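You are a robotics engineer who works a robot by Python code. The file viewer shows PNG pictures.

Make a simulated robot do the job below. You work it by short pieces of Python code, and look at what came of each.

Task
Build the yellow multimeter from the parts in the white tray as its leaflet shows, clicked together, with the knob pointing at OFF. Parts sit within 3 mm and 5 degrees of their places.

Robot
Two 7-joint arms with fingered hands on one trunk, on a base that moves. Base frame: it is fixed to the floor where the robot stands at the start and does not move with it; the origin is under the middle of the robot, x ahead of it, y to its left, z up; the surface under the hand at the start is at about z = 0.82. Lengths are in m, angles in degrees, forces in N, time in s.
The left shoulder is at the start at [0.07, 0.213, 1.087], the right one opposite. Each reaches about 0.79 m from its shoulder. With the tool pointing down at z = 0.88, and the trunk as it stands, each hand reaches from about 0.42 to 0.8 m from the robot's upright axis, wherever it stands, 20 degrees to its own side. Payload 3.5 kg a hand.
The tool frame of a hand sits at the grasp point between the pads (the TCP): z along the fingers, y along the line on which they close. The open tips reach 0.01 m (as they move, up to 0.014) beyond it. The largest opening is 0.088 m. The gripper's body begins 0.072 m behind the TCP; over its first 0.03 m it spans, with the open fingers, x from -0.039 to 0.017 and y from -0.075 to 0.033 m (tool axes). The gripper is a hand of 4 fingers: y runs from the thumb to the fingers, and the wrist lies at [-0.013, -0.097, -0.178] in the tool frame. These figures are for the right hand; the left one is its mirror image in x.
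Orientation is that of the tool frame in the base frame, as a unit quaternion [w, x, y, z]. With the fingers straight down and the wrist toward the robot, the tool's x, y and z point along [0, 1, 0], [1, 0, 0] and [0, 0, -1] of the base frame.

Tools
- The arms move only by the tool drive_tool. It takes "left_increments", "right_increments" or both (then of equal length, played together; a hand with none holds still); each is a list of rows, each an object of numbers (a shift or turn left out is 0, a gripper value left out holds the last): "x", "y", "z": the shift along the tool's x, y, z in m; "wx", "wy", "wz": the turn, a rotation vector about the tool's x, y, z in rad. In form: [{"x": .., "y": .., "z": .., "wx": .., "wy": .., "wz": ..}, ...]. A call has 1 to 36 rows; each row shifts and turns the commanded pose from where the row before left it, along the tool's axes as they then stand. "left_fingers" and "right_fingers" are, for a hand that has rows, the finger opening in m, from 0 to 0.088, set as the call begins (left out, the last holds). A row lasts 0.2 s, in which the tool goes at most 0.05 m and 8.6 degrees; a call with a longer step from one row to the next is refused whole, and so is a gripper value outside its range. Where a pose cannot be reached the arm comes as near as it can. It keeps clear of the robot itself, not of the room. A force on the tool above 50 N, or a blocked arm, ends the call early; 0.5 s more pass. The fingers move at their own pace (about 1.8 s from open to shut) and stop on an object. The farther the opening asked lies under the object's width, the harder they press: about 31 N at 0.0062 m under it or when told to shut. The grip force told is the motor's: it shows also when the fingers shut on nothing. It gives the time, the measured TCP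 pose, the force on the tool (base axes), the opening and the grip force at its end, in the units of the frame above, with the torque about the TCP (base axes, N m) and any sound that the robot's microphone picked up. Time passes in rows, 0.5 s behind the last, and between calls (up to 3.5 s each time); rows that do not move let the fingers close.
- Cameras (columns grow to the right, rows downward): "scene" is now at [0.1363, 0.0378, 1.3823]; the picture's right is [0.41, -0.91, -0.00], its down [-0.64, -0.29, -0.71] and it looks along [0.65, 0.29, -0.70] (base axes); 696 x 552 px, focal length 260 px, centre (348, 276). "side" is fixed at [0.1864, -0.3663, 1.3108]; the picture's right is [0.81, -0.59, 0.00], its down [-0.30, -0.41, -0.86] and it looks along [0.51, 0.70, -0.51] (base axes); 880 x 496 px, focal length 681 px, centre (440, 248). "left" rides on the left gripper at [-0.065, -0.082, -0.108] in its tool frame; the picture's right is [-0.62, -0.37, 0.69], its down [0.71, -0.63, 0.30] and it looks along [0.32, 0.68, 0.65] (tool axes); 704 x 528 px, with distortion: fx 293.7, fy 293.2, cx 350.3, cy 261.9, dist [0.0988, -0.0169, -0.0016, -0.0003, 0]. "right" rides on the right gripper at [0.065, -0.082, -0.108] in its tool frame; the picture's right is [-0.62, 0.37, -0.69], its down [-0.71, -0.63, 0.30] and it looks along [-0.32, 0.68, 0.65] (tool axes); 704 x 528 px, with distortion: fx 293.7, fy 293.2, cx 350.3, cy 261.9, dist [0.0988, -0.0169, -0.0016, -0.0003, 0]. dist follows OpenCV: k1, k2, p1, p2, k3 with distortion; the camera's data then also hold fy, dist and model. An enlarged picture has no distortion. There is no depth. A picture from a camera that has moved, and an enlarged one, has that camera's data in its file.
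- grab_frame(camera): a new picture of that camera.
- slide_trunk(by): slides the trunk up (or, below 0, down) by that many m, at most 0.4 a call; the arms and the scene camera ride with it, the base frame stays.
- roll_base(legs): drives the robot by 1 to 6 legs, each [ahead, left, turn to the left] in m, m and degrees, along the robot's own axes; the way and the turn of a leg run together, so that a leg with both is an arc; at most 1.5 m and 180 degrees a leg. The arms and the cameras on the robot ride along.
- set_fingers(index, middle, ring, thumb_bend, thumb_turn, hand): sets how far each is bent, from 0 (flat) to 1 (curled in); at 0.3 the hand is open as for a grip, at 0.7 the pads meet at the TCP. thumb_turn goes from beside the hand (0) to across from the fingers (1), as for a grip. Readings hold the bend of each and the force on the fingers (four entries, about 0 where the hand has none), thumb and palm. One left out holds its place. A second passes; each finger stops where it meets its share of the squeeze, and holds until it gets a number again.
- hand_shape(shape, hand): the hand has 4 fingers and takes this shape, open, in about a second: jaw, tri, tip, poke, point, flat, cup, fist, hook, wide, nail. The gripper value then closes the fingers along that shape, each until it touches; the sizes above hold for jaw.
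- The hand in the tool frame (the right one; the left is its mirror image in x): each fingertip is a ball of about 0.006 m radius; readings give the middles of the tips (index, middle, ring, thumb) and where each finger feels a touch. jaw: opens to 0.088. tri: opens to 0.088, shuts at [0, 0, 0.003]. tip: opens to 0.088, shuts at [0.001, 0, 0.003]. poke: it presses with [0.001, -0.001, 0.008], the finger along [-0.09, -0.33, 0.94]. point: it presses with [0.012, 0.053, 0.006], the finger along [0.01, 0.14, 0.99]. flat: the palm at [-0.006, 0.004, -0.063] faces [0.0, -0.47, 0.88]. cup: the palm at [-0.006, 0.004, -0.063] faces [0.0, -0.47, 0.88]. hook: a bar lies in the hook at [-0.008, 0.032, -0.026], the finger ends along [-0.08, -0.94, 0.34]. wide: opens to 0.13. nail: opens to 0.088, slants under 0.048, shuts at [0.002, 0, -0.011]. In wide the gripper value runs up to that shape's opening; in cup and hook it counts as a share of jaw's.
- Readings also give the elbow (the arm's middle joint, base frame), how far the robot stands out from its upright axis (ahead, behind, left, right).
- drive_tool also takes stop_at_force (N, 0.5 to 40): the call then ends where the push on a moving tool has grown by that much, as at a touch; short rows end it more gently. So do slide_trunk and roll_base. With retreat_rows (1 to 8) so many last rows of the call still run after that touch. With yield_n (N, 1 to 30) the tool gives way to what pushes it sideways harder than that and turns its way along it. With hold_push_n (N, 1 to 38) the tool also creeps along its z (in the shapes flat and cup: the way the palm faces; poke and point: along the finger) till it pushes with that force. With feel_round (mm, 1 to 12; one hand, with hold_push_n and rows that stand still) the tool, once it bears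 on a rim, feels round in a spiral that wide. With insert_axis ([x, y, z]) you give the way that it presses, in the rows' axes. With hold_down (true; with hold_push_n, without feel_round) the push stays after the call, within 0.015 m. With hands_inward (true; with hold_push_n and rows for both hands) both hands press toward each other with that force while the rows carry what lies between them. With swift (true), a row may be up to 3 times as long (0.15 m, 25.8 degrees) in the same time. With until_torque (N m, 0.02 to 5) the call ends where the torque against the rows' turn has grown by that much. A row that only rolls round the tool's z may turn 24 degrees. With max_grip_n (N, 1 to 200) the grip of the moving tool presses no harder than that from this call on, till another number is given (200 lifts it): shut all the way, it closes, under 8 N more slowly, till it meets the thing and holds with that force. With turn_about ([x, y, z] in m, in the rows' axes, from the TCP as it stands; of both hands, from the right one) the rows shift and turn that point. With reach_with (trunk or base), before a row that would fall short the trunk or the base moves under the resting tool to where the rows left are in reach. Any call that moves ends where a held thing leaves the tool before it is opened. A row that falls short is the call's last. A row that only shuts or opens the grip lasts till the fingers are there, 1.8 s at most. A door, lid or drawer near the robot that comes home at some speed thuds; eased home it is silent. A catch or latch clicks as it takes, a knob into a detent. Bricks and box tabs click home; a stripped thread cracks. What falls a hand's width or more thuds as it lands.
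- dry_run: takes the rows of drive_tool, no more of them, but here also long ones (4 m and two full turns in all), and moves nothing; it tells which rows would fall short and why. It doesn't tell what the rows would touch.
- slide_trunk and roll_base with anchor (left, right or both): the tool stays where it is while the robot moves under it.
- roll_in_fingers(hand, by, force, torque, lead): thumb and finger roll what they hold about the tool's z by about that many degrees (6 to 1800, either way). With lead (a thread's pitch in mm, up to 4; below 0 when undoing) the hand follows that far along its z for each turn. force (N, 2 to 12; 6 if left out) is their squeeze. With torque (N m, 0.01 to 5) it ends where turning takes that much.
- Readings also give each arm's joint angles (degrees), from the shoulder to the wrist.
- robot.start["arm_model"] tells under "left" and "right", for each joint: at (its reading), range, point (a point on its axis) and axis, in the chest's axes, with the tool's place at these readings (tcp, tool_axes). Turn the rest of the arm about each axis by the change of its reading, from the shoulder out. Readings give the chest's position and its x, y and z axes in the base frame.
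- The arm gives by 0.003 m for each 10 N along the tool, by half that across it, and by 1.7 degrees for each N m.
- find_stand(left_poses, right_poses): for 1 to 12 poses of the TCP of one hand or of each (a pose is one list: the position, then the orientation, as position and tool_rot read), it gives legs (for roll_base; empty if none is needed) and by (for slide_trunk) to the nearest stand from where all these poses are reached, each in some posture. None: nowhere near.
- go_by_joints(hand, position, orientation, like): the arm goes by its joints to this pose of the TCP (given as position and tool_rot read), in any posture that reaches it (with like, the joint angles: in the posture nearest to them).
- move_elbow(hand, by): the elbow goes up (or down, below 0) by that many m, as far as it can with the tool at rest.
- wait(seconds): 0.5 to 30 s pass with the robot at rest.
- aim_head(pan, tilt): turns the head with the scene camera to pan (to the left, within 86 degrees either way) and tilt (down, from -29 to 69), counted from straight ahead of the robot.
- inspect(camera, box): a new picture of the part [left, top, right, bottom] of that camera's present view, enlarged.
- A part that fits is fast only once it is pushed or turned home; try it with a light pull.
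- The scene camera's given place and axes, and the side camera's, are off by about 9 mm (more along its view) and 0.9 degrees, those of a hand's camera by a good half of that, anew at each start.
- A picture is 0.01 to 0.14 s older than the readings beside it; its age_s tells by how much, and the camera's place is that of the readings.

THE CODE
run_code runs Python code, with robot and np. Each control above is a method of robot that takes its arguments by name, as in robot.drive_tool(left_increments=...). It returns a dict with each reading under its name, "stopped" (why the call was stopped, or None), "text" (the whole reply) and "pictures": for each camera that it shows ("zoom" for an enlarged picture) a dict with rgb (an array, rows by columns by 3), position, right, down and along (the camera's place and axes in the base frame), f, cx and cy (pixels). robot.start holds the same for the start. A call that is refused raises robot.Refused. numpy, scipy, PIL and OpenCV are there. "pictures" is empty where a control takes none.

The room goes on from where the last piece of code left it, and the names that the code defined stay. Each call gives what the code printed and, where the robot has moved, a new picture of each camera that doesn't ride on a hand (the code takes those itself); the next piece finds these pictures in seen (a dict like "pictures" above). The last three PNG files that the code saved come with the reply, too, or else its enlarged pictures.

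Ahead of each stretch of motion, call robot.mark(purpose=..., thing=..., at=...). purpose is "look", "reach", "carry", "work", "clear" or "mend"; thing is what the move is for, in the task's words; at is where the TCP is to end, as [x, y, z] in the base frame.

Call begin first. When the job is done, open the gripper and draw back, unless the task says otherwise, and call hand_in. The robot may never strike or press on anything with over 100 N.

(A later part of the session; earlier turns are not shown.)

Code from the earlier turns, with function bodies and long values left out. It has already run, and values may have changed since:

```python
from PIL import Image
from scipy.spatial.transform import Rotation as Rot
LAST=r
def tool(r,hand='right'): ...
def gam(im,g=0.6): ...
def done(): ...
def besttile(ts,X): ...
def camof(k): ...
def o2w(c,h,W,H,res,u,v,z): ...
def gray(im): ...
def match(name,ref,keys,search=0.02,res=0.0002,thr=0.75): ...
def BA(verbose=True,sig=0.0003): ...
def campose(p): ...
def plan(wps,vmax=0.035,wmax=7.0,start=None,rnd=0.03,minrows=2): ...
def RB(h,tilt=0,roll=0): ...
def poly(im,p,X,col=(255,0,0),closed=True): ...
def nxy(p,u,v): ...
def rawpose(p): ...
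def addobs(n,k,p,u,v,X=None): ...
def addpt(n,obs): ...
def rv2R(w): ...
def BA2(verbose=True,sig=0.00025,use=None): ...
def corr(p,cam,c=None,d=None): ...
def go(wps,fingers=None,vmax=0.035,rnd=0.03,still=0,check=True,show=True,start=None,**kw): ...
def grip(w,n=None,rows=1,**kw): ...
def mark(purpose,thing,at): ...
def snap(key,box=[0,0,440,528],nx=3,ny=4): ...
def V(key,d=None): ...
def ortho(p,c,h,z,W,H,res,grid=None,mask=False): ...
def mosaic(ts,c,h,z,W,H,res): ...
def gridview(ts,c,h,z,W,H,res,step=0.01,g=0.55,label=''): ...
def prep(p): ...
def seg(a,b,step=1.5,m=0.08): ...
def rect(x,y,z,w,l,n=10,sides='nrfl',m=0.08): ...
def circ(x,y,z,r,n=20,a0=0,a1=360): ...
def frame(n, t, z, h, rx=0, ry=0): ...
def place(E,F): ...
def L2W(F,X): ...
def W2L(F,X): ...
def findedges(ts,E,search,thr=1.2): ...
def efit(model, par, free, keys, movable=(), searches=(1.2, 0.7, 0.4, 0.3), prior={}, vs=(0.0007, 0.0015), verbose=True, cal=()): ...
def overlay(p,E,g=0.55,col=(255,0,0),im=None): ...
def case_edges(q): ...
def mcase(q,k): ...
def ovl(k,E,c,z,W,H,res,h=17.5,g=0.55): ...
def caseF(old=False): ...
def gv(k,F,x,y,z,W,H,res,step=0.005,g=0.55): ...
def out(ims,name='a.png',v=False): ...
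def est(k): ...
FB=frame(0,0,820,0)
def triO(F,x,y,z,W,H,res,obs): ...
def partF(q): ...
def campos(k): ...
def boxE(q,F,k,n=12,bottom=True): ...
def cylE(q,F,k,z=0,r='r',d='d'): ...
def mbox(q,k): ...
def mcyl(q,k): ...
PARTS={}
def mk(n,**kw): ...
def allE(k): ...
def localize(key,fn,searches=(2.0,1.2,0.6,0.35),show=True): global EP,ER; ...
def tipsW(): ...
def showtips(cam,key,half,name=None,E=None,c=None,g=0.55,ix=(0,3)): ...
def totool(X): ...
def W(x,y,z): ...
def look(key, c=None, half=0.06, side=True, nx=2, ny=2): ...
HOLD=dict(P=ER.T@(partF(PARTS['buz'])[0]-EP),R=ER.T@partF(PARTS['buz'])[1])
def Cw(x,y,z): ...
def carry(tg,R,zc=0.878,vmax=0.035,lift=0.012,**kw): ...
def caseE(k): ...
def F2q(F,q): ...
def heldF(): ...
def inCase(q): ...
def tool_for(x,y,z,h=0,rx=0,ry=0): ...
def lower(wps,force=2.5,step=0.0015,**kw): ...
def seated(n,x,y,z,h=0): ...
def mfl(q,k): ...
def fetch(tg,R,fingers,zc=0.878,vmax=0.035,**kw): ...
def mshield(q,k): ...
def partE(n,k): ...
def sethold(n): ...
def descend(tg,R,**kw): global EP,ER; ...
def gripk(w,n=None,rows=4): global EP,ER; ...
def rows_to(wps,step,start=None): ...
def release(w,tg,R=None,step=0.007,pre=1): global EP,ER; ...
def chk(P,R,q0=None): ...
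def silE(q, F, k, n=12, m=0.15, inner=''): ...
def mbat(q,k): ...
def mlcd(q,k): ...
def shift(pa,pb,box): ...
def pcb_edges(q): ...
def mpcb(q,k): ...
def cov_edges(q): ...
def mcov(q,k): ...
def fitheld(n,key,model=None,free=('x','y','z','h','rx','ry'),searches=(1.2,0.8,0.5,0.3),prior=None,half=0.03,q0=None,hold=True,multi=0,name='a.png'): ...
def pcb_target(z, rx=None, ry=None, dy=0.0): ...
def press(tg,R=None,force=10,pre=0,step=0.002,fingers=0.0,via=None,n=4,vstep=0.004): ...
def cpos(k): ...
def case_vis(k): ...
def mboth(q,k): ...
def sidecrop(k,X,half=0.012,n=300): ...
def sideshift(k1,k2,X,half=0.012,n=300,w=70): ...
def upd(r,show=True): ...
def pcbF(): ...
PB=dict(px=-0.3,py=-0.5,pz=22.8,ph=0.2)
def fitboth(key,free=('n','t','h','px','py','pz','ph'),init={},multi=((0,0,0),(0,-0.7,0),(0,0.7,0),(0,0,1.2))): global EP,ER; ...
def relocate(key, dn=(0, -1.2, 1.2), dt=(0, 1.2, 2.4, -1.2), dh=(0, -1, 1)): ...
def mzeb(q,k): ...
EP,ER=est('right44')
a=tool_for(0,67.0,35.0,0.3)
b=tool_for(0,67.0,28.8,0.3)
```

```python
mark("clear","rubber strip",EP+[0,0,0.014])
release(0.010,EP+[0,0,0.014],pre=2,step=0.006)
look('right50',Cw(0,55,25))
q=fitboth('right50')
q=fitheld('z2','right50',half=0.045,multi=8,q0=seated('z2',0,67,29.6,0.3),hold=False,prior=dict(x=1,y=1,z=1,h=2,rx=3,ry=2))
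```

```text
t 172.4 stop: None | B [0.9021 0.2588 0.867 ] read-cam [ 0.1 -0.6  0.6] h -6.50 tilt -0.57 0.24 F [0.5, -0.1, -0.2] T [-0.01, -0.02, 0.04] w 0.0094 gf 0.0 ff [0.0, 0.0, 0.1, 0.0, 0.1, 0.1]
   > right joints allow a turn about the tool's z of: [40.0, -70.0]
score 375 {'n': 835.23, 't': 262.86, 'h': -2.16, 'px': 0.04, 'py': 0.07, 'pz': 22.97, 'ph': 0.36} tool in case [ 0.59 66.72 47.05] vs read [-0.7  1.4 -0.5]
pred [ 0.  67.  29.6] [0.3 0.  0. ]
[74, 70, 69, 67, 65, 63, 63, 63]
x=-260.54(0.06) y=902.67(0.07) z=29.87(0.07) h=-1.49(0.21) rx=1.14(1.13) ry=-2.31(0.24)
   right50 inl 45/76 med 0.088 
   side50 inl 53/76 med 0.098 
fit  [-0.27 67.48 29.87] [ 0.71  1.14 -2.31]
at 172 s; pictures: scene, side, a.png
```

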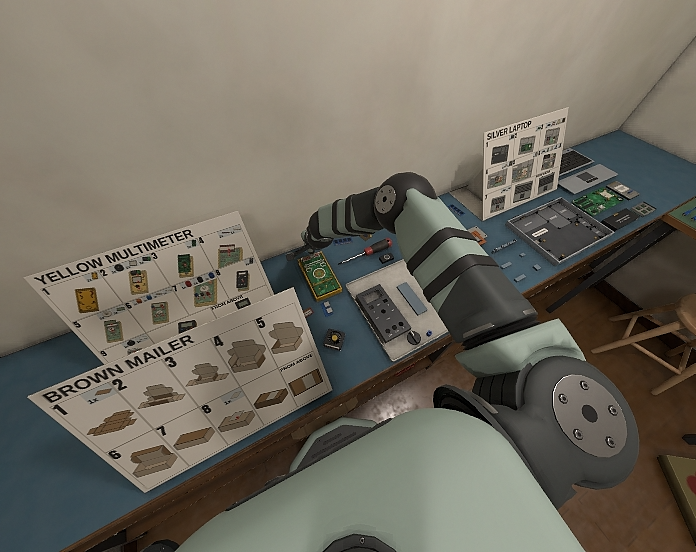

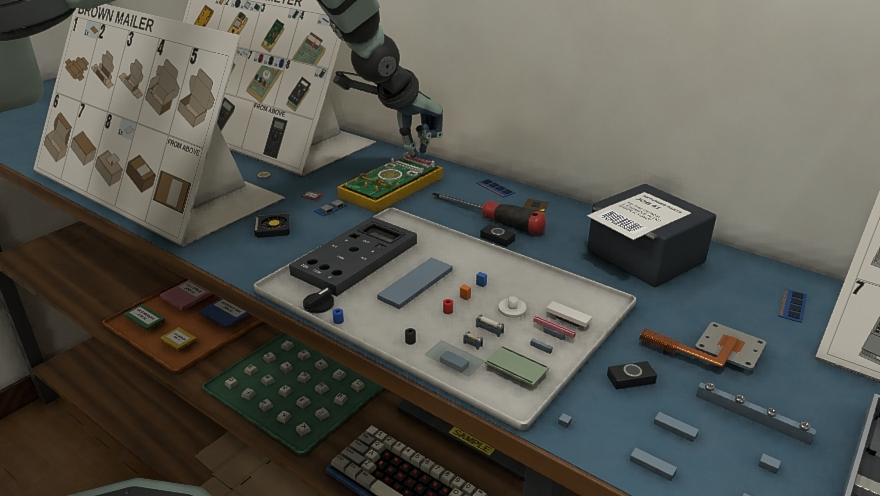

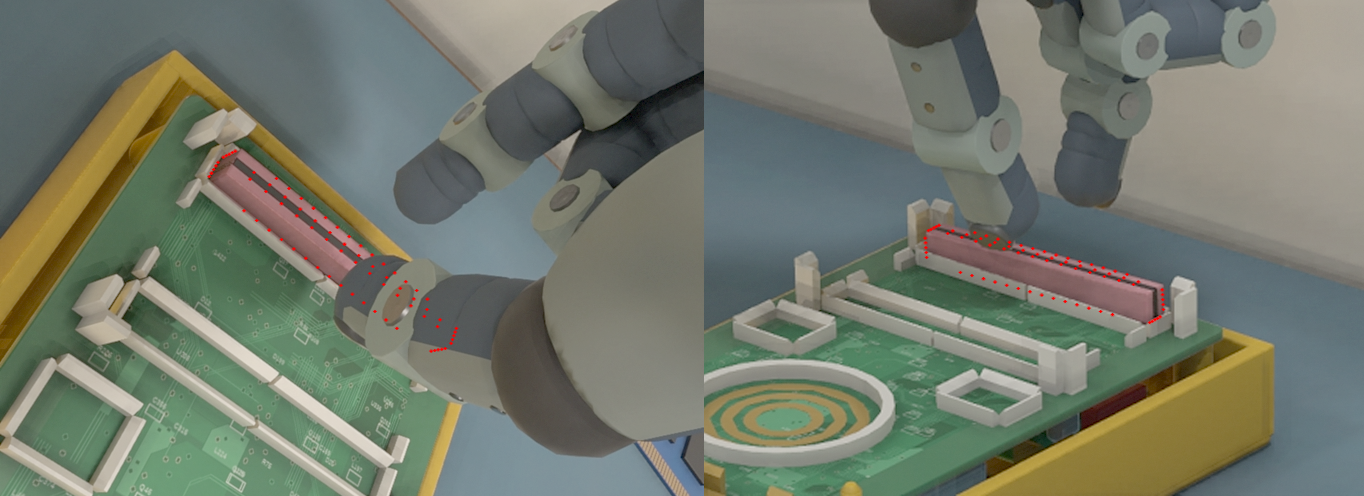

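```python
ims=[]
for c in (Cw(-24,67,27),Cw(24,67,27)):
    b=showtips('side','side50',0.012,None,c=c);ims.append(gam(b['rgb'],0.6)[:,110:770])
a=showtips('right','right50',0.015,None,c=Cw(-22,67,27));ims.append(gam(a['rgb'],0.6)[16:512])
out(ims,'a.png')
```

```text
at 172 s; pictures: none, as the robot has not moved
```

View /tmp/a.png

```text
The path /tmp/a.png does not exist. Please provide a valid path.
```

```python
import os; print(os.getcwd()); print([i.shape for i in ims])
Image.fromarray(np.hstack(ims)).save('b.png')
```

```text
/workdir/runs/start0
[(496, 660, 3), (496, 660, 3), (496, 704, 3)]
at 172 s; pictures: none, as the robot has not moved
```

```python
out(ims[:2],'a.png');Image.fromarray(ims[2]).save('c.png')
```

```text
at 172 s; pictures: a.png, c.png
```

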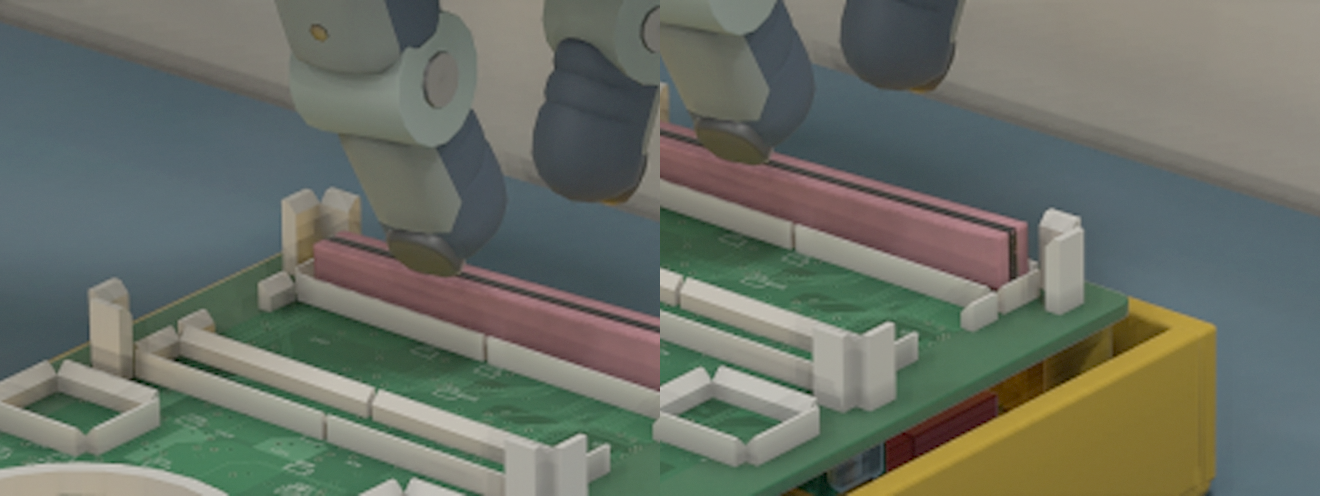

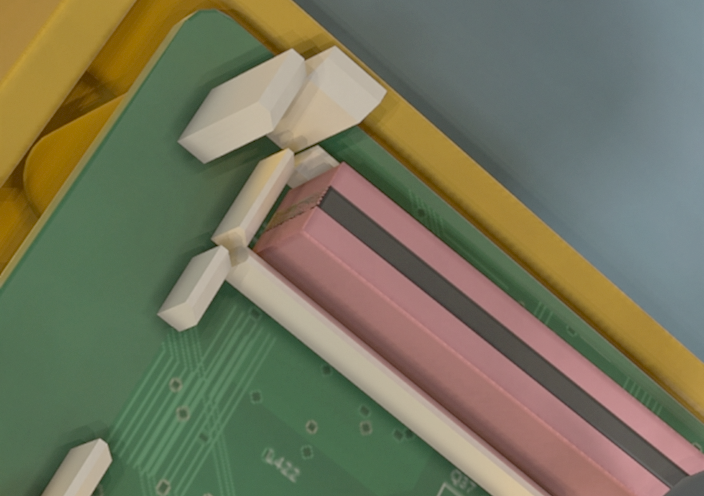

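```python
R=RB(-2.2)
mark("work","rubber strip",Cw(9,67.5,36.5))
r=press(Cw(9,67.5,34.5),R,force=4,pre=0,step=0.002,via=Cw(9,67.5,43.5),vstep=0.003)
look('right51',Cw(0,55,25))
q=fitboth('right51')
q=fitheld('z2','right51',half=0.045,multi=8,q0=seated('z2',0,67,29.3,0.3),hold=False,prior=dict(x=1,y=1,z=1,h=2,rx=3,ry=2));print(LAST['right_fingertips'])
```

```text
t 175.6 stop: None | B [0.9042 0.2502 0.8578] read-cam [-2.1 -1.2 -0.9] h -2.09 tilt -0.54 0.00 F [0.0, 0.6, 2.7] T [0.01, 0.0, 0.0] w 0.0 gf 4.1 ff [0.0, 0.0, 0.0, 0.0, 0.1, 0.0]
   > right joints allow a turn about the tool's z of: [40.0, -60.0]
score 392 {'n': 835.28, 't': 262.76, 'h': -2.21, 'px': 0.0, 'py': -0.01, 'pz': 23.0, 'ph': 0.33} tool in case [ 9.46 68.28 37.16] vs read [0.9 1.4 0.3]
pred [ 0.  67.  29.3] [0.3 0.  0. ]
[81, 81, 80, 79, 79, 71, 69, 58]
x=-260.53(0.06) y=902.58(0.07) z=29.07(0.08) h=-2.22(0.20) rx=4.54(0.83) ry=-0.28(0.25)
   right51 inl 57/76 med 0.042 
   side51 inl 49/76 med 0.129 
fit  [-0.25 67.39 29.07] [-0.03  4.54 -0.28]
[[0.002, 0.0029, 0.0029], [-0.0067, -0.0027, -0.046], [-0.0214, -0.0048, -0.0525], [-0.0003, -0.0058, 0.003]]
at 176 s; pictures: scene, side, a.png
```

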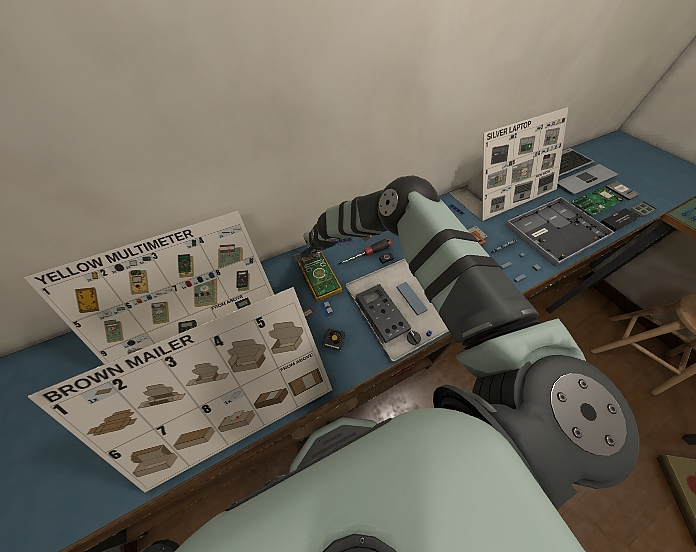

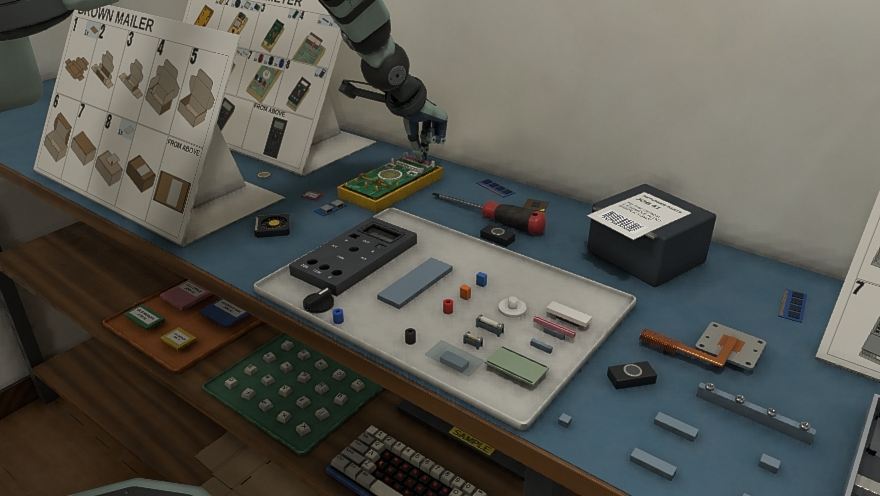

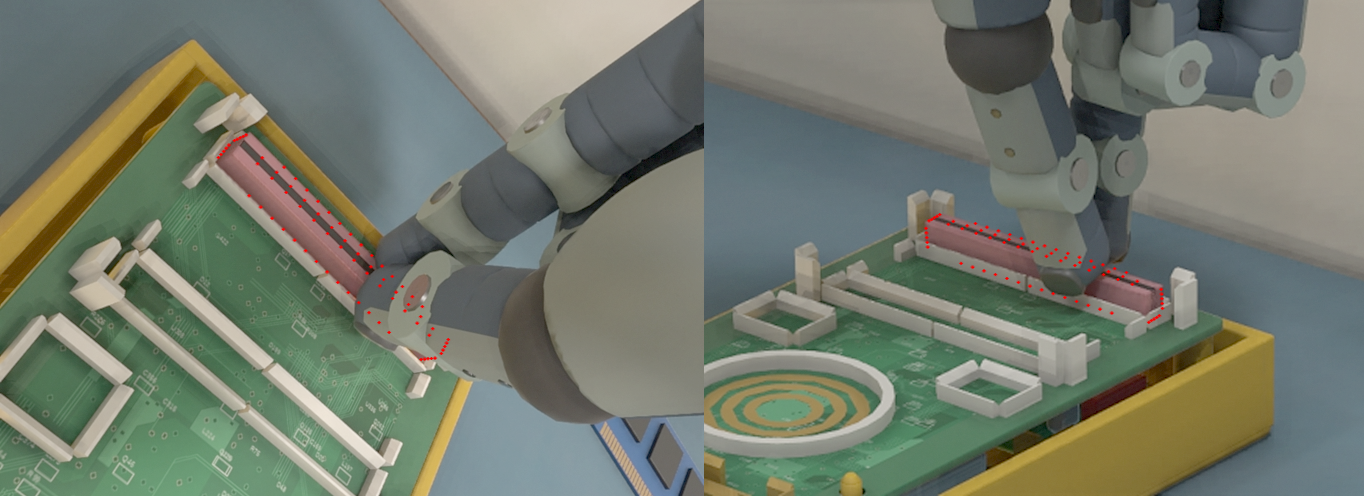

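```python
print(PARTS['z1'])
R=RB(-6.2);tg=W(140.44,644.7,34.5)
mark("reach","second rubber strip",W(140.44,644.7,20.0))
EP=EP-[0,0,0.002]
p0=EP.copy()
# rise first with the tips still shut, they open on the way
fetch(tg,R,0.012,zc=0.882)
look('right52',W(140.4,644.3,18))
localize('right52',lambda k: np.vstack([partE(n,k) for n in ['z1','lcd','back']]))
print([W2L(FB,t).round(1) for t in tipsW()])
a=showtips('right','right52',0.035,None,c=W(140.4,644.3,18));b=showtips('side','side52',0.035,None,c=W(140.4,644.3,18))
ia=overlay(a,partE('z1','right52'));ib=overlay(b,partE('z1','side52'));out([ia[16:512],ib[:,110:770]],'a.png')
```

```text
{'id': 'z1', 'x': 140.44067111640004, 'y': 644.2649254486406, 'z': 17.870728399463285, 'h': -0.4605515077152855, 'w': 52.129873092159, 'l': 5.131501088765612, 'd': 6.220646170437407, 'sw': 1.390968671789874, 'rho': 0.4}
t 180.2 stop: None | B [ 0.6451 -0.1396  0.8562] read-cam [-0.3 -1.1  0. ] h -6.37 tilt 0.31 -0.19 F [-0.3, -0.1, 0.2] T [0.0, -0.01, 0.0] w 0.0114 gf 0.1 ff [0.0, 0.0, 0.0, 0.1, 0.0, 0.1]
   > right joints allow a turn about the tool's z of: [130.0, -80.0]

   right52 inl 169/292 med 0.056 (array([ 0.4, -0.6, -0.4]), array([ 0.02, -0.01,  0.01]))
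tool [140.18 645.31  35.75] h -6.37 tilt 0.30 -0.17 vs read [ 0.7  0.6 -0.5]
[array([140.2, 657. ,  33.4]), array([146.8, 641.8,  75.5]), array([160.6, 637.2,  82.7]), array([139.2, 633. ,  33. ])]
at 180 s; pictures: scene, side, a.png
```

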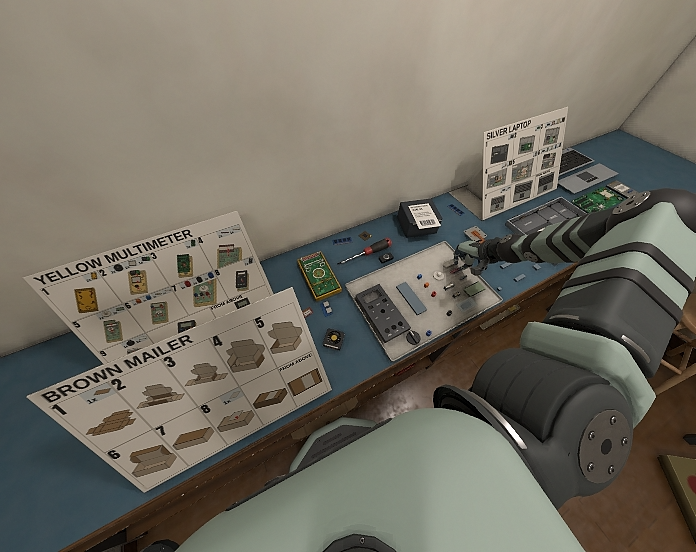

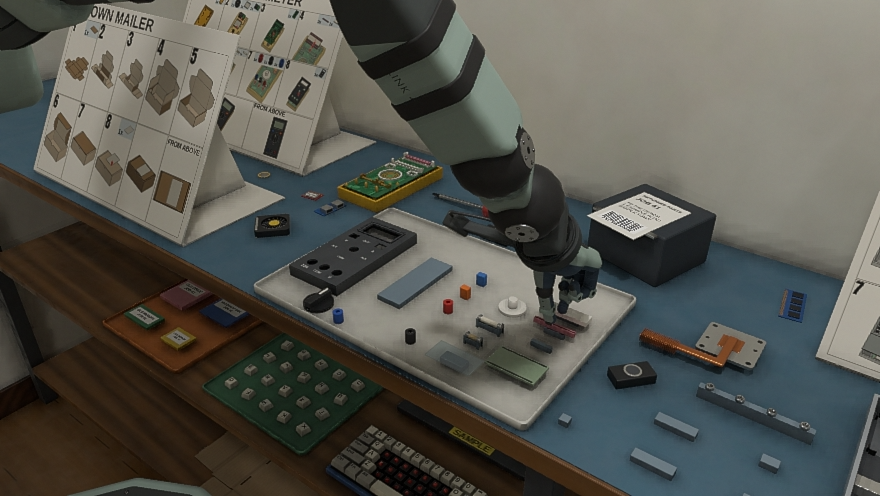

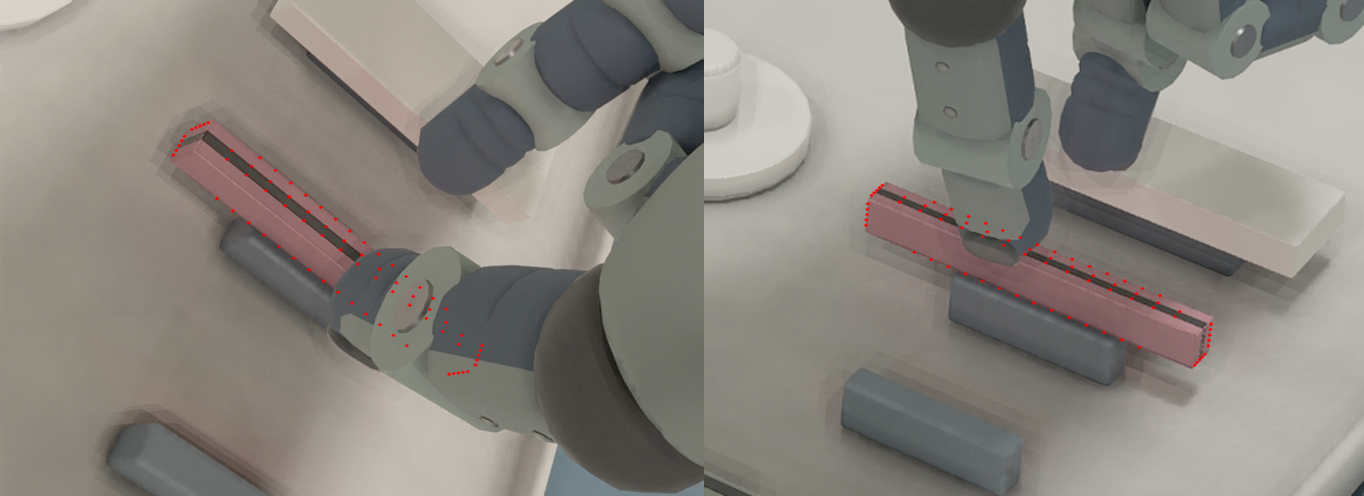

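```python
descend(W(140.6,644.5,20.1),RB(-6.2))
gripk(0.002,4,rows=5)
look('right53',W(140.4,644.3,18))
localize('right53',lambda k: np.vstack([partE(n,k) for n in ['lcd','back','rotor'] if n in PARTS]))
sethold('z1')
q=fitheld('z1','right53',half=0.035,multi=10,prior=dict(x=1,y=1,z=1,h=3,rx=3,ry=2));print(q,HOLD);print([W2L(FB,t).round(1) for t in tipsW()])
```

```text
t 181.5 stop: None | B [ 0.6442 -0.1413  0.8397] read-cam [-0.3  0.1 -0.2] h -6.42 tilt -0.22 0.19 F [-0.1, 0.5, -0.7] T [0.03, 0.03, 0.01] w 0.0114 gf 0.0 ff [0.0, 0.0, 0.0, 0.0, 0.1, 0.0]
   > right joints allow a turn about the tool's z of: [130.0, -70.0]
t 183.0 stop: None | B [ 0.6443 -0.1414  0.84  ] read-cam [-0.3  0.2 -0.1] h -6.42 tilt -0.20 0.15 F [0.2, -0.5, 0.9] T [0.02, 0.01, -0.06] w 0.0045 gf 4.0 ff [2.7, 0.0, 0.0, 0.0, 3.4, 0.0]
   > right joints allow a turn about the tool's z of: [130.0, -70.0]
tips [[0.0011, 0.0071, 0.0033], [-0.0073, -0.0023, -0.045], [-0.022, -0.0049, -0.0513], [0.0003, -0.0066, 0.0019]] {'right_touch': [[0.0006, 0.0026, 0.0034], None, None, [0.0004, -0.0025, 0.0043]]}

   right53 inl 157/256 med 0.061 (array([ 0.4,  0.8, -0.4]), array([-0.03, -0.01,  0.08]))
tool [140.63 644.98  19.68] h -6.34 tilt -0.21 0.12 vs read [ 0.7  0.7 -0.2]
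hold [ 0.11 -0.74  1.81]
pred [ 410.26 -175.48   17.87] [1.72 0.   0.  ]
[60, 57, 56, 50, 50, 47, 47, 45, 44, 36]
x=139.90(0.06) y=644.40(0.11) z=18.86(0.10) h=0.78(0.30) rx=-7.94(1.50) ry=-0.25(0.28)
   right53 inl 39/76 med 0.059 
   side53 inl 46/76 med 0.109 
fit  [ 409.71 -175.37   18.86] [ 2.94 -7.94 -0.25]
{'id': 'z1', 'x': 139.89817906939388, 'y': 644.3991261784105, 'z': 18.859396450082095, 'h': 0.7816616512418466, 'w': 52.129873092159, 'l': 5.131501088765612, 'd': 6.220646170437407, 'sw': 1.390968671789874, 'rho': 0.4, 'rx': -7.942202412012197, 'ry': -0.24613300575976121} {'P': array([ 0.0007, -0.0007,  0.0008]), 'R': array([[-0.9922,  0.1222,  0.0234],
       [ 0.1243,  0.9823,  0.1401],
       [-0.0059,  0.1419, -0.9899]])}
[array([140.3, 652.2,  16.4]), array([147.7, 641.7,  64.7]), array([162. , 637.5,  70.9]), array([139.6, 638.5,  17.8])]
at 183 s; pictures: scene, side, a.png
```

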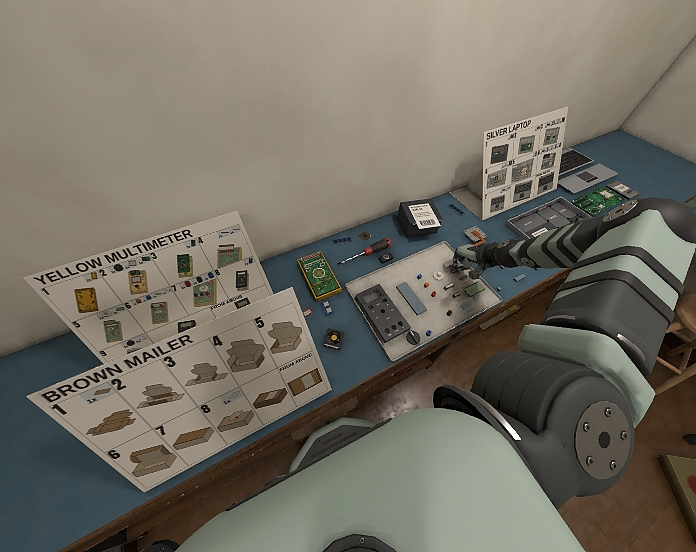

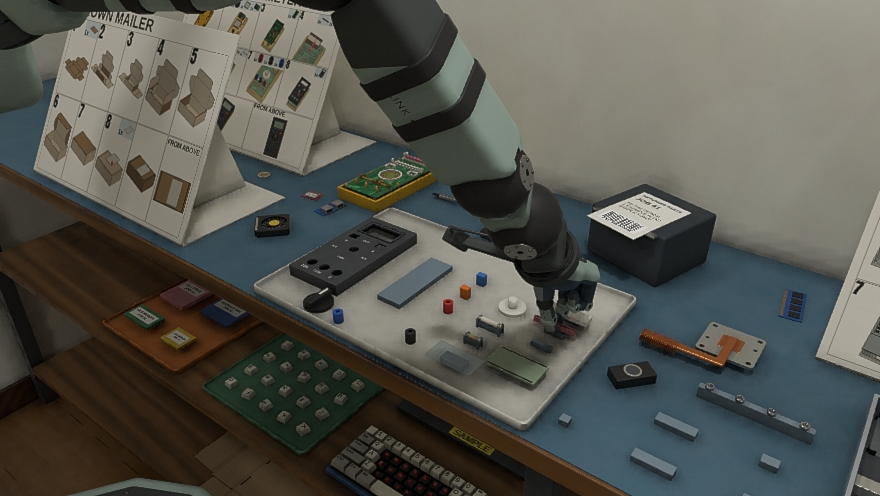

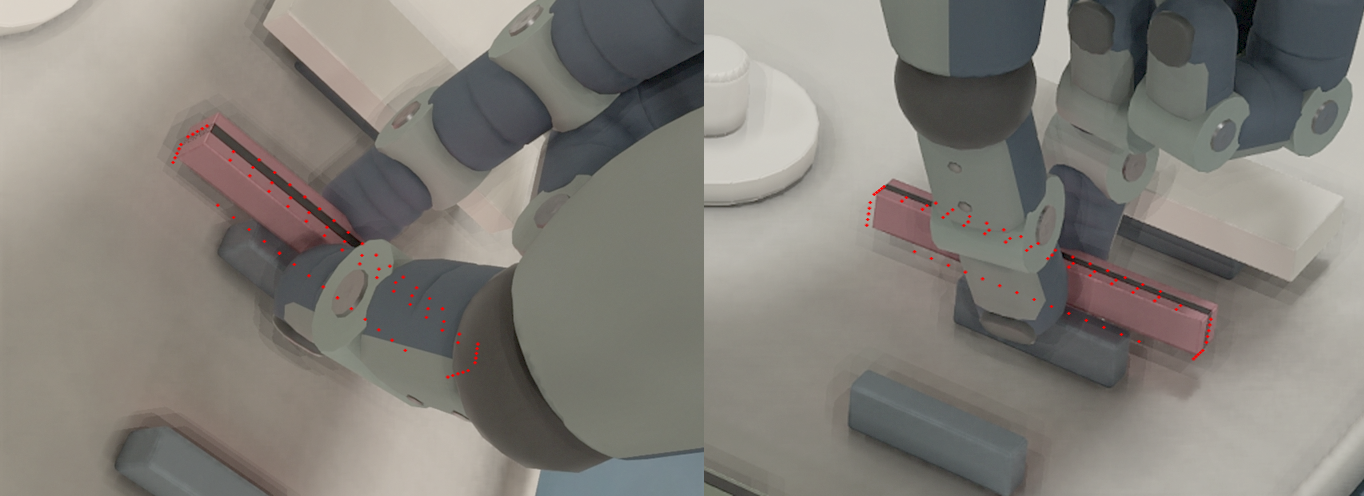

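```python
q0=dict(q);q0.update(y=645.9,rx=-6,z=18.9,x=140.2)
q=fitheld('z1','right53',half=0.035,q0=q0,multi=14,prior=dict(x=0.8,y=0.8,z=0.8,h=2,rx=6,ry=2));print(q,HOLD)
```

```text
pred [ 409.95 -173.85   18.9 ] [ 2.95 -6.   -0.25]
[79, 78, 77, 75, 74, 73, 71, 69, 67, 63, 60, 58, 48, 47]
x=139.87(0.05) y=646.07(0.09) z=18.63(0.09) h=1.62(0.24) rx=-0.76(1.08) ry=0.19(0.24)
   right53 inl 49/76 med 0.049 
   side53 inl 51/76 med 0.073 
fit  [ 409.61 -173.69   18.63] [ 3.8  -0.76  0.19]
{'id': 'z1', 'x': 139.86608113719538, 'y': 646.072518612423, 'z': 18.628388557540376, 'h': 1.623276066194618, 'w': 52.129873092159, 'l': 5.131501088765612, 'd': 6.220646170437407, 'sw': 1.390968671789874, 'rho': 0.4, 'rx': -0.7626904736261761, 'ry': 0.19169895494806127} {'P': array([0.0009, 0.001 , 0.0011]), 'R': array([[-0.9904,  0.1385,  0.0006],
       [ 0.1385,  0.9902,  0.0172],
       [ 0.0018,  0.0171, -0.9999]])}
at 183 s; pictures: a.png
```

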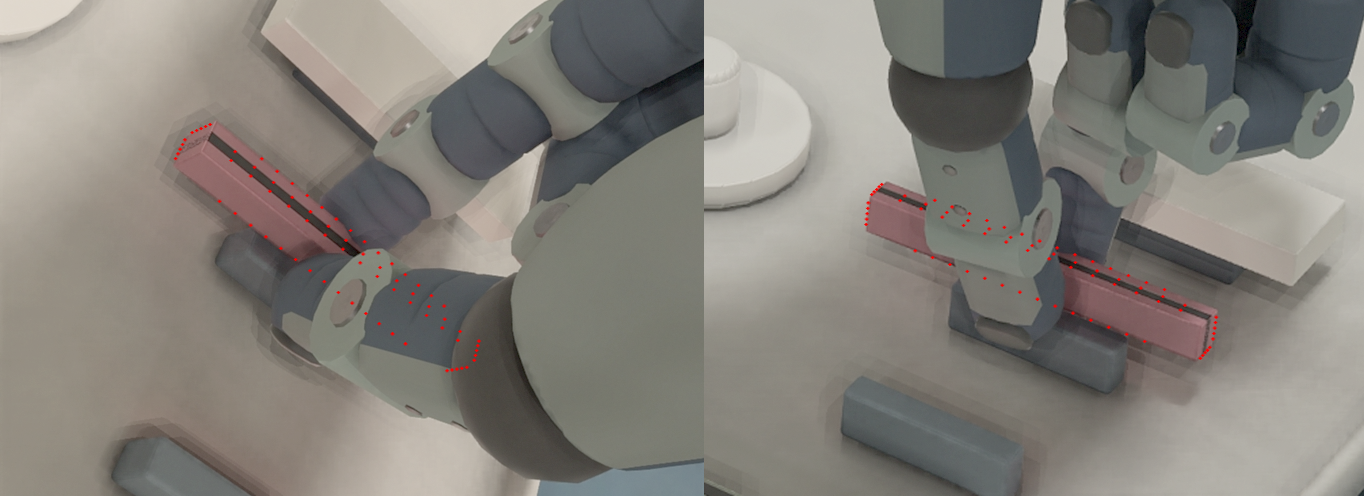

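```python
tg,R=tool_for(0,41.1,40.0,0.3)
mark("carry","second rubber strip",tool_for(0,41.1,30,0.3)[0])
carry(tg,R,zc=0.882)
look('right54',Cw(0,48,25))
q=fitboth('right54')
q=fitheld('z1','right54',half=0.045,multi=10,prior=dict(x=1,y=1,z=1,h=2,rx=3,ry=2))
```

```text
t 187.4 stop: None | B [0.8711 0.2618 0.8606] read-cam [-0.2 -0.4  0.3] h -9.35 tilt -1.01 0.24 F [0.5, 0.3, 0.5] T [0.0, -0.01, -0.02] w 0.0041 gf 3.9 ff [2.9, 0.0, 0.1, 0.0, 2.9, 0.0]
   > right joints allow a turn about the tool's z of: [50.0, -90.0]
score 425 {'n': 835.23, 't': 262.83, 'h': -2.17, 'px': 0.02, 'py': 0.1, 'pz': 22.95, 'ph': 0.36} tool in case [-1.14 35.81 41.16] vs read [-0.1  1.2  0.3]
pred [-1.89 36.93 40.12] [0.83 0.02 0.19]
[75, 72, 72, 70, 70, 56, 53, 46, 40, 35]
x=-263.13(0.06) y=872.58(0.08) z=40.44(0.07) h=-2.34(0.24) rx=-2.52(1.07) ry=0.11(0.23)
   right54 inl 43/76 med 0.066 
   side54 inl 50/76 med 0.091 
fit  [-1.7  37.32 40.44] [-0.16 -2.52  0.11]
at 187 s; pictures: scene, side, a.png
```

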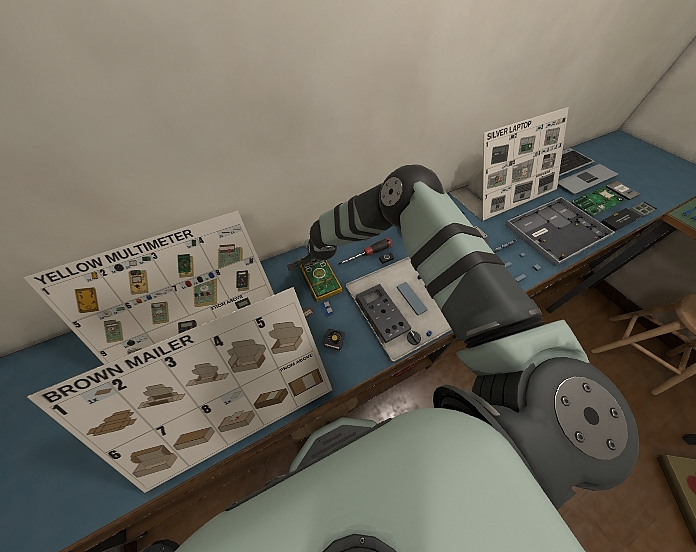

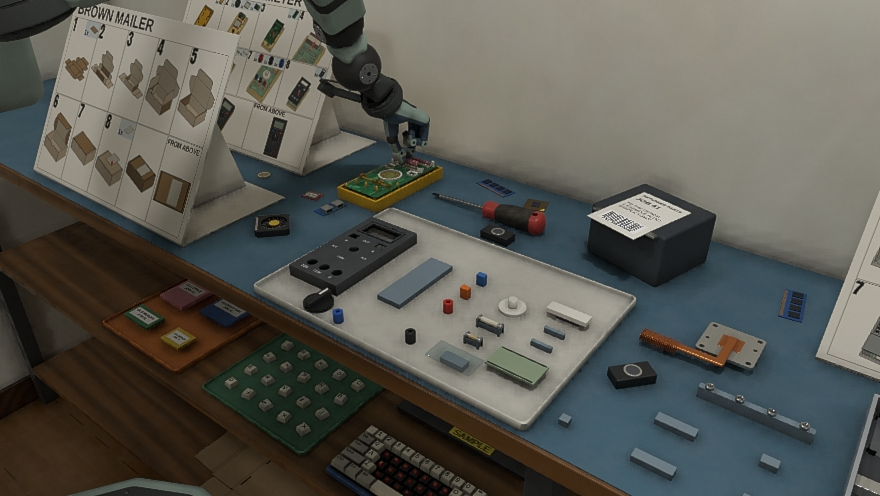

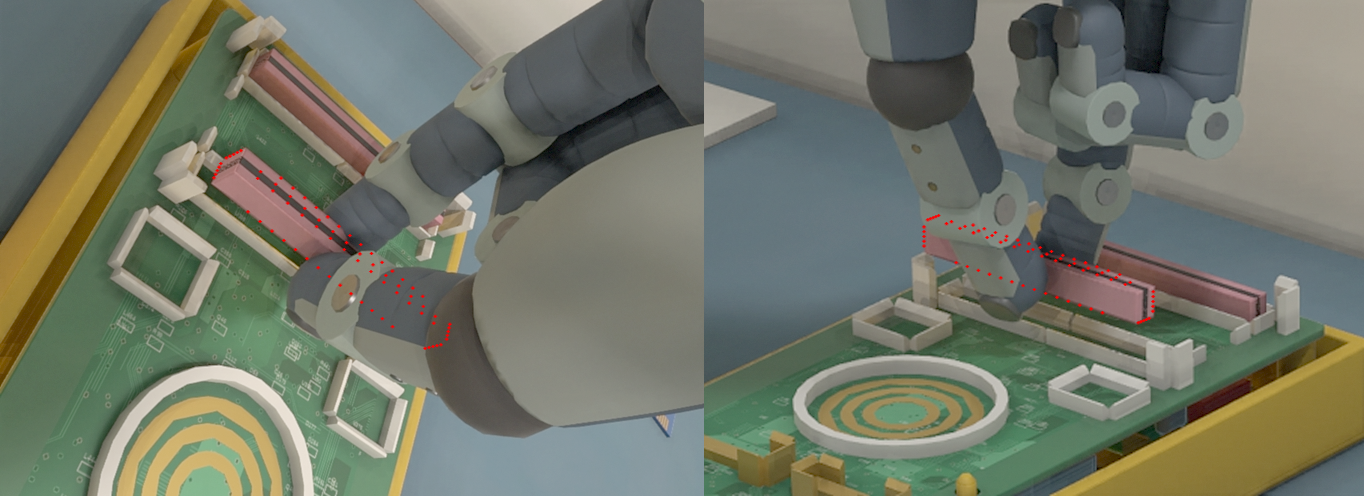

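```python
a=tool_for(0,41.1,39.0,0.3);b=tool_for(0,41.1,34.3,0.3)
r=go([a,b],vmax=0.003,rnd=0.001,check=False)
look('right55',Cw(0,48,25))
q=fitboth('right55')
q=fitheld('z1','right55',half=0.045,multi=10,prior=dict(x=1,y=1,z=1,h=2,rx=3,ry=2))
```

```text
t 188.9 stop: None | B [0.876  0.2581 0.8548] read-cam [-1.8  1.4  0.1] h -9.19 tilt -3.35 0.09 F [-0.4, 0.2, 0.4] T [-0.04, 0.01, 0.03] w 0.0041 gf 4.0 ff [2.8, 0.0, 0.0, 0.0, 3.0, 0.0]
   > right joints allow a turn about the tool's z of: [50.0, -90.0]
score 415 {'n': 835.25, 't': 262.82, 'h': -2.15, 'px': 0.01, 'py': 0.05, 'pz': 22.95, 'ph': 0.39} tool in case [ 1.14 40.01 34.28] vs read [ 0.4  0.3 -0.6]
pred [ 0.58 41.54 33.62] [-0.07 -0.25 -0.3 ]
[69, 62, 61, 60, 60, 51, 49, 48, 44, 43]
x=-260.40(0.07) y=876.94(0.09) z=33.33(0.07) h=-3.40(0.26) rx=-0.45(1.09) ry=-1.75(0.23)
   right55 inl 41/76 med 0.040 
   side55 inl 44/76 med 0.082 
fit  [ 0.85 41.78 33.33] [-1.22 -0.45 -1.75]
at 189 s; pictures: scene, side, a.png
```

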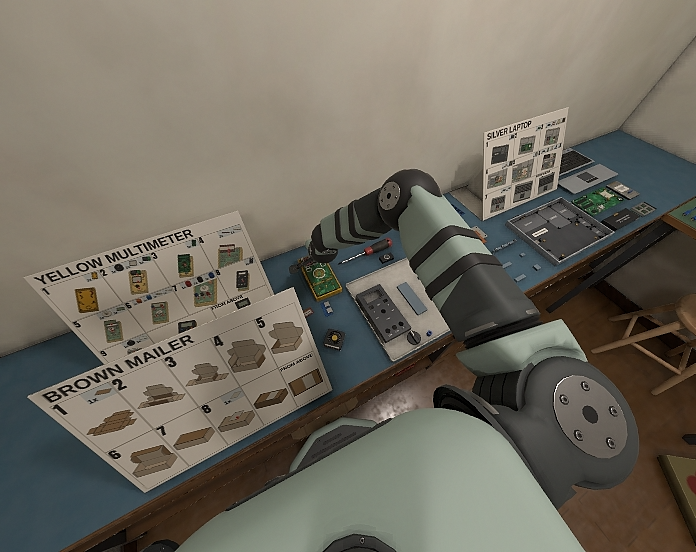

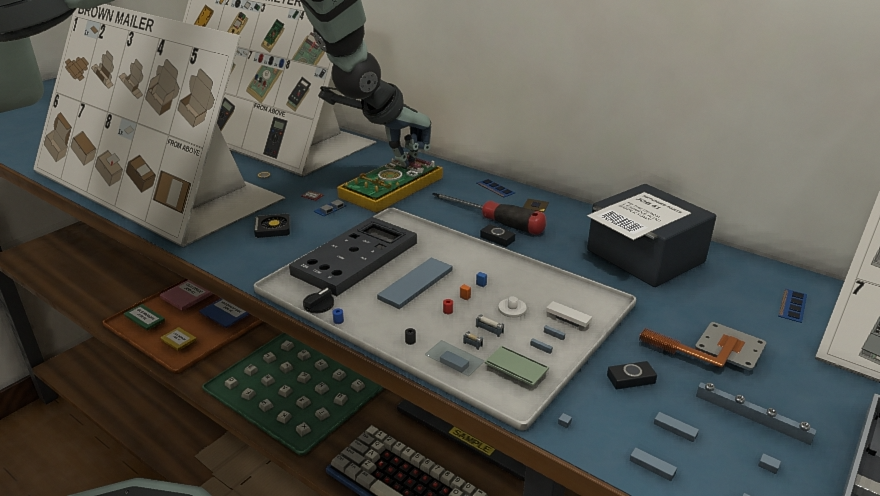

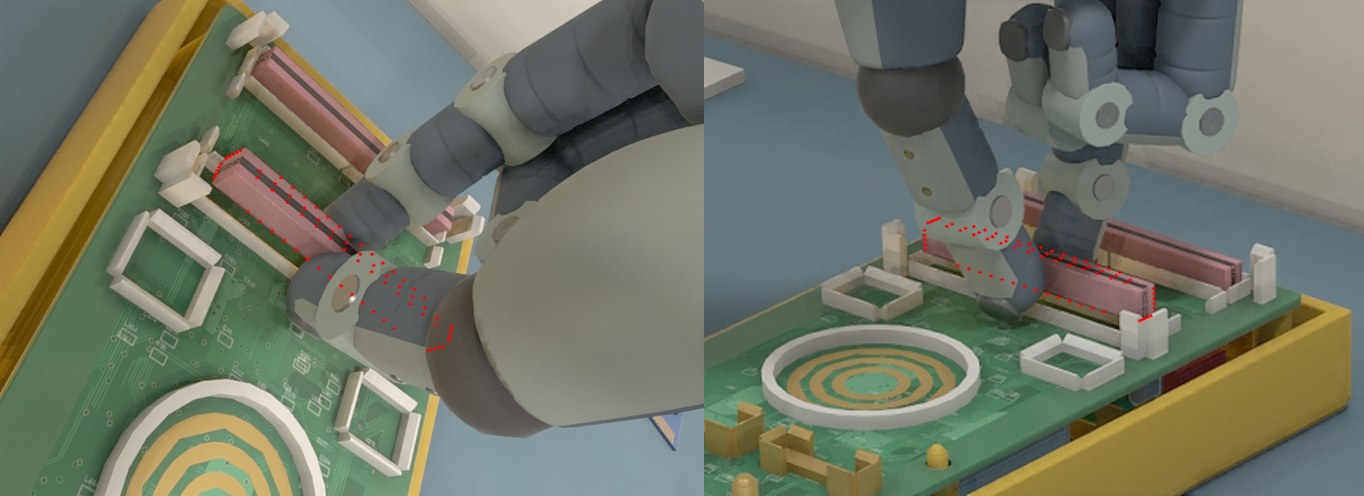

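```python
R=RB(-8.7,-2.0,0)
tg=EP+caseF()[1]@np.array([-0.7,-0.6,-2.6])/1000
r=lower([(tg,R)],force=1.8,step=0.0012)
look('right56',Cw(0,48,25))
q=fitboth('right56')
q=fitheld('z1','right56',half=0.04,multi=10,prior=dict(x=1,y=1,z=1,h=2,rx=3,ry=2))
```

```text
t 190.4 stop: stopped in row 5 (right hand): the force on the tool changed by as much as was asked; the commanded pose now lies on the row's line, as far along as the tool got | B [0.8745 0.2595 0.8529] read-cam [1.2 0.4 0.9] h -8.83 tilt -2.52 0.30 F [0.7, 0.0, -0.3] T [0.03, 0.01, 0.02] w 0.0047 gf 3.9 ff [3.1, 0.1, 0.0, 0.0, 3.2, 0.1]
   > right joints allow a turn about the tool's z of: [50.0, -90.0]
   > stopped in row 5 (right hand): the force on the tool changed by as much as was asked; the commanded pose now lies on the row's line, as far along as the tool got
score 412 {'n': 835.29, 't': 262.8, 'h': -2.2, 'px': 0.01, 'py': -0.0, 'pz': 22.97, 'ph': 0.39} tool in case [ 0.72 40.06 33.73] vs read [-0.8  0.8 -0.1]
pred [ 0.42 41.81 32.76] [-0.79 -1.23 -1.47]
[68, 67, 67, 67, 66, 61, 59, 59, 56, 45]
x=-260.84(0.07) y=877.16(0.09) z=32.79(0.08) h=-3.30(0.28) rx=-1.28(1.10) ry=-1.37(0.26)
   right56 inl 40/76 med 0.028 
   side56 inl 37/76 med 0.066 
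fit  [ 0.4  41.98 32.79] [-1.13 -1.28 -1.37]
at 190 s; pictures: scene, side, a.png
```

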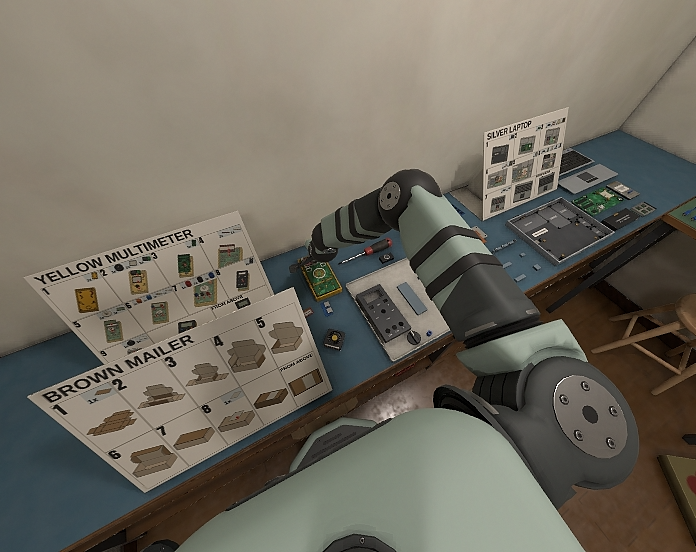

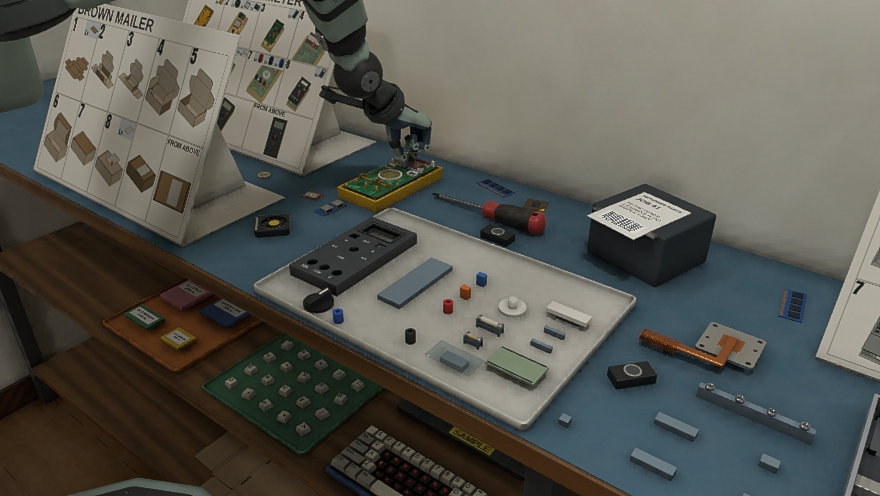

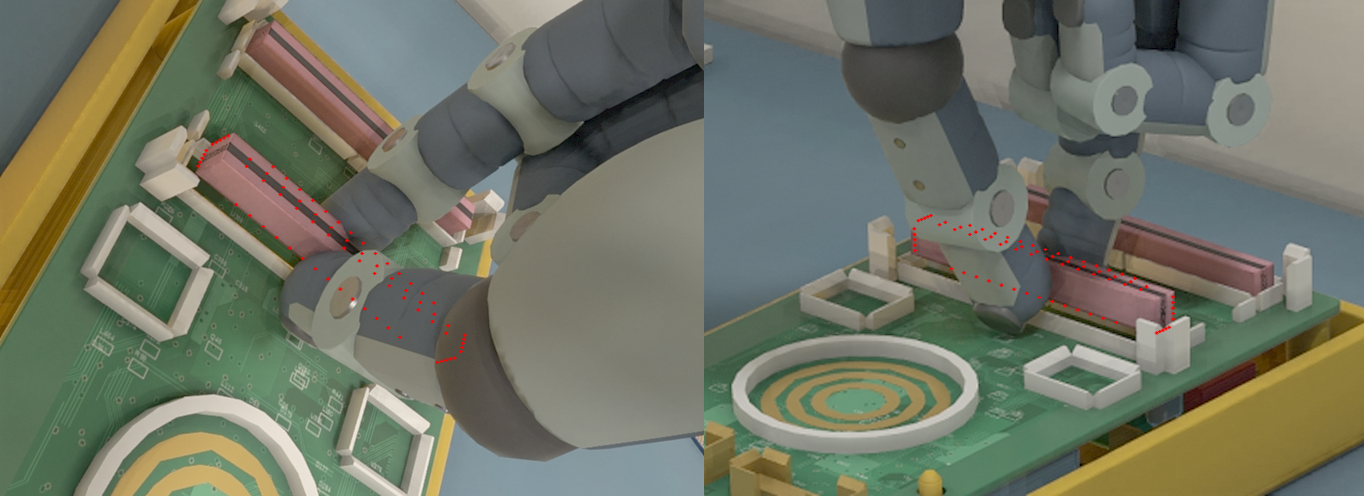

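```python
R=Rot.from_euler('z',1.2,degrees=True).as_matrix()@ER
tg=EP+caseF()[1]@np.array([-0.4,-1.0,0.0])/1000
r=go([(tg,R)],vmax=0.002,rnd=0.001,check=False)
look('right57',Cw(0,48,25))
q=fitboth('right57')
q=fitheld('z1','right57',half=0.04,multi=10,prior=dict(x=1,y=1,z=1,h=2,rx=3,ry=2))
```

```text
t 191.1 stop: None | B [0.8755 0.2604 0.8529] read-cam [-2.  -1.3  1.3] h -7.51 tilt -2.44 0.27 F [-0.3, -0.9, -0.5] T [0.0, -0.02, 0.0] w 0.0047 gf 3.9 ff [3.1, 0.0, 0.1, 0.0, 3.1, 0.0]
   > right joints allow a turn about the tool's z of: [50.0, -90.0]
score 415 {'n': 835.22, 't': 262.81, 'h': -2.12, 'px': 0.02, 'py': 0.08, 'pz': 22.97, 'ph': 0.37} tool in case [ 0.46 38.97 33.72] vs read [ 0.5  1.4 -0.5]
pred [ 0.1  40.89 32.77] [ 0.07 -1.34 -1.42]
[66, 65, 64, 64, 62, 61, 60, 53, 48, 48]
x=-261.44(0.07) y=875.95(0.10) z=33.01(0.09) h=-0.92(0.26) rx=-1.06(1.16) ry=-0.12(0.29)
   right57 inl 44/76 med 0.061 
   side57 inl 42/76 med 0.113 
fit  [-0.14 40.75 33.01] [ 1.26 -1.06 -0.12]
at 191 s; pictures: scene, side, a.png
```

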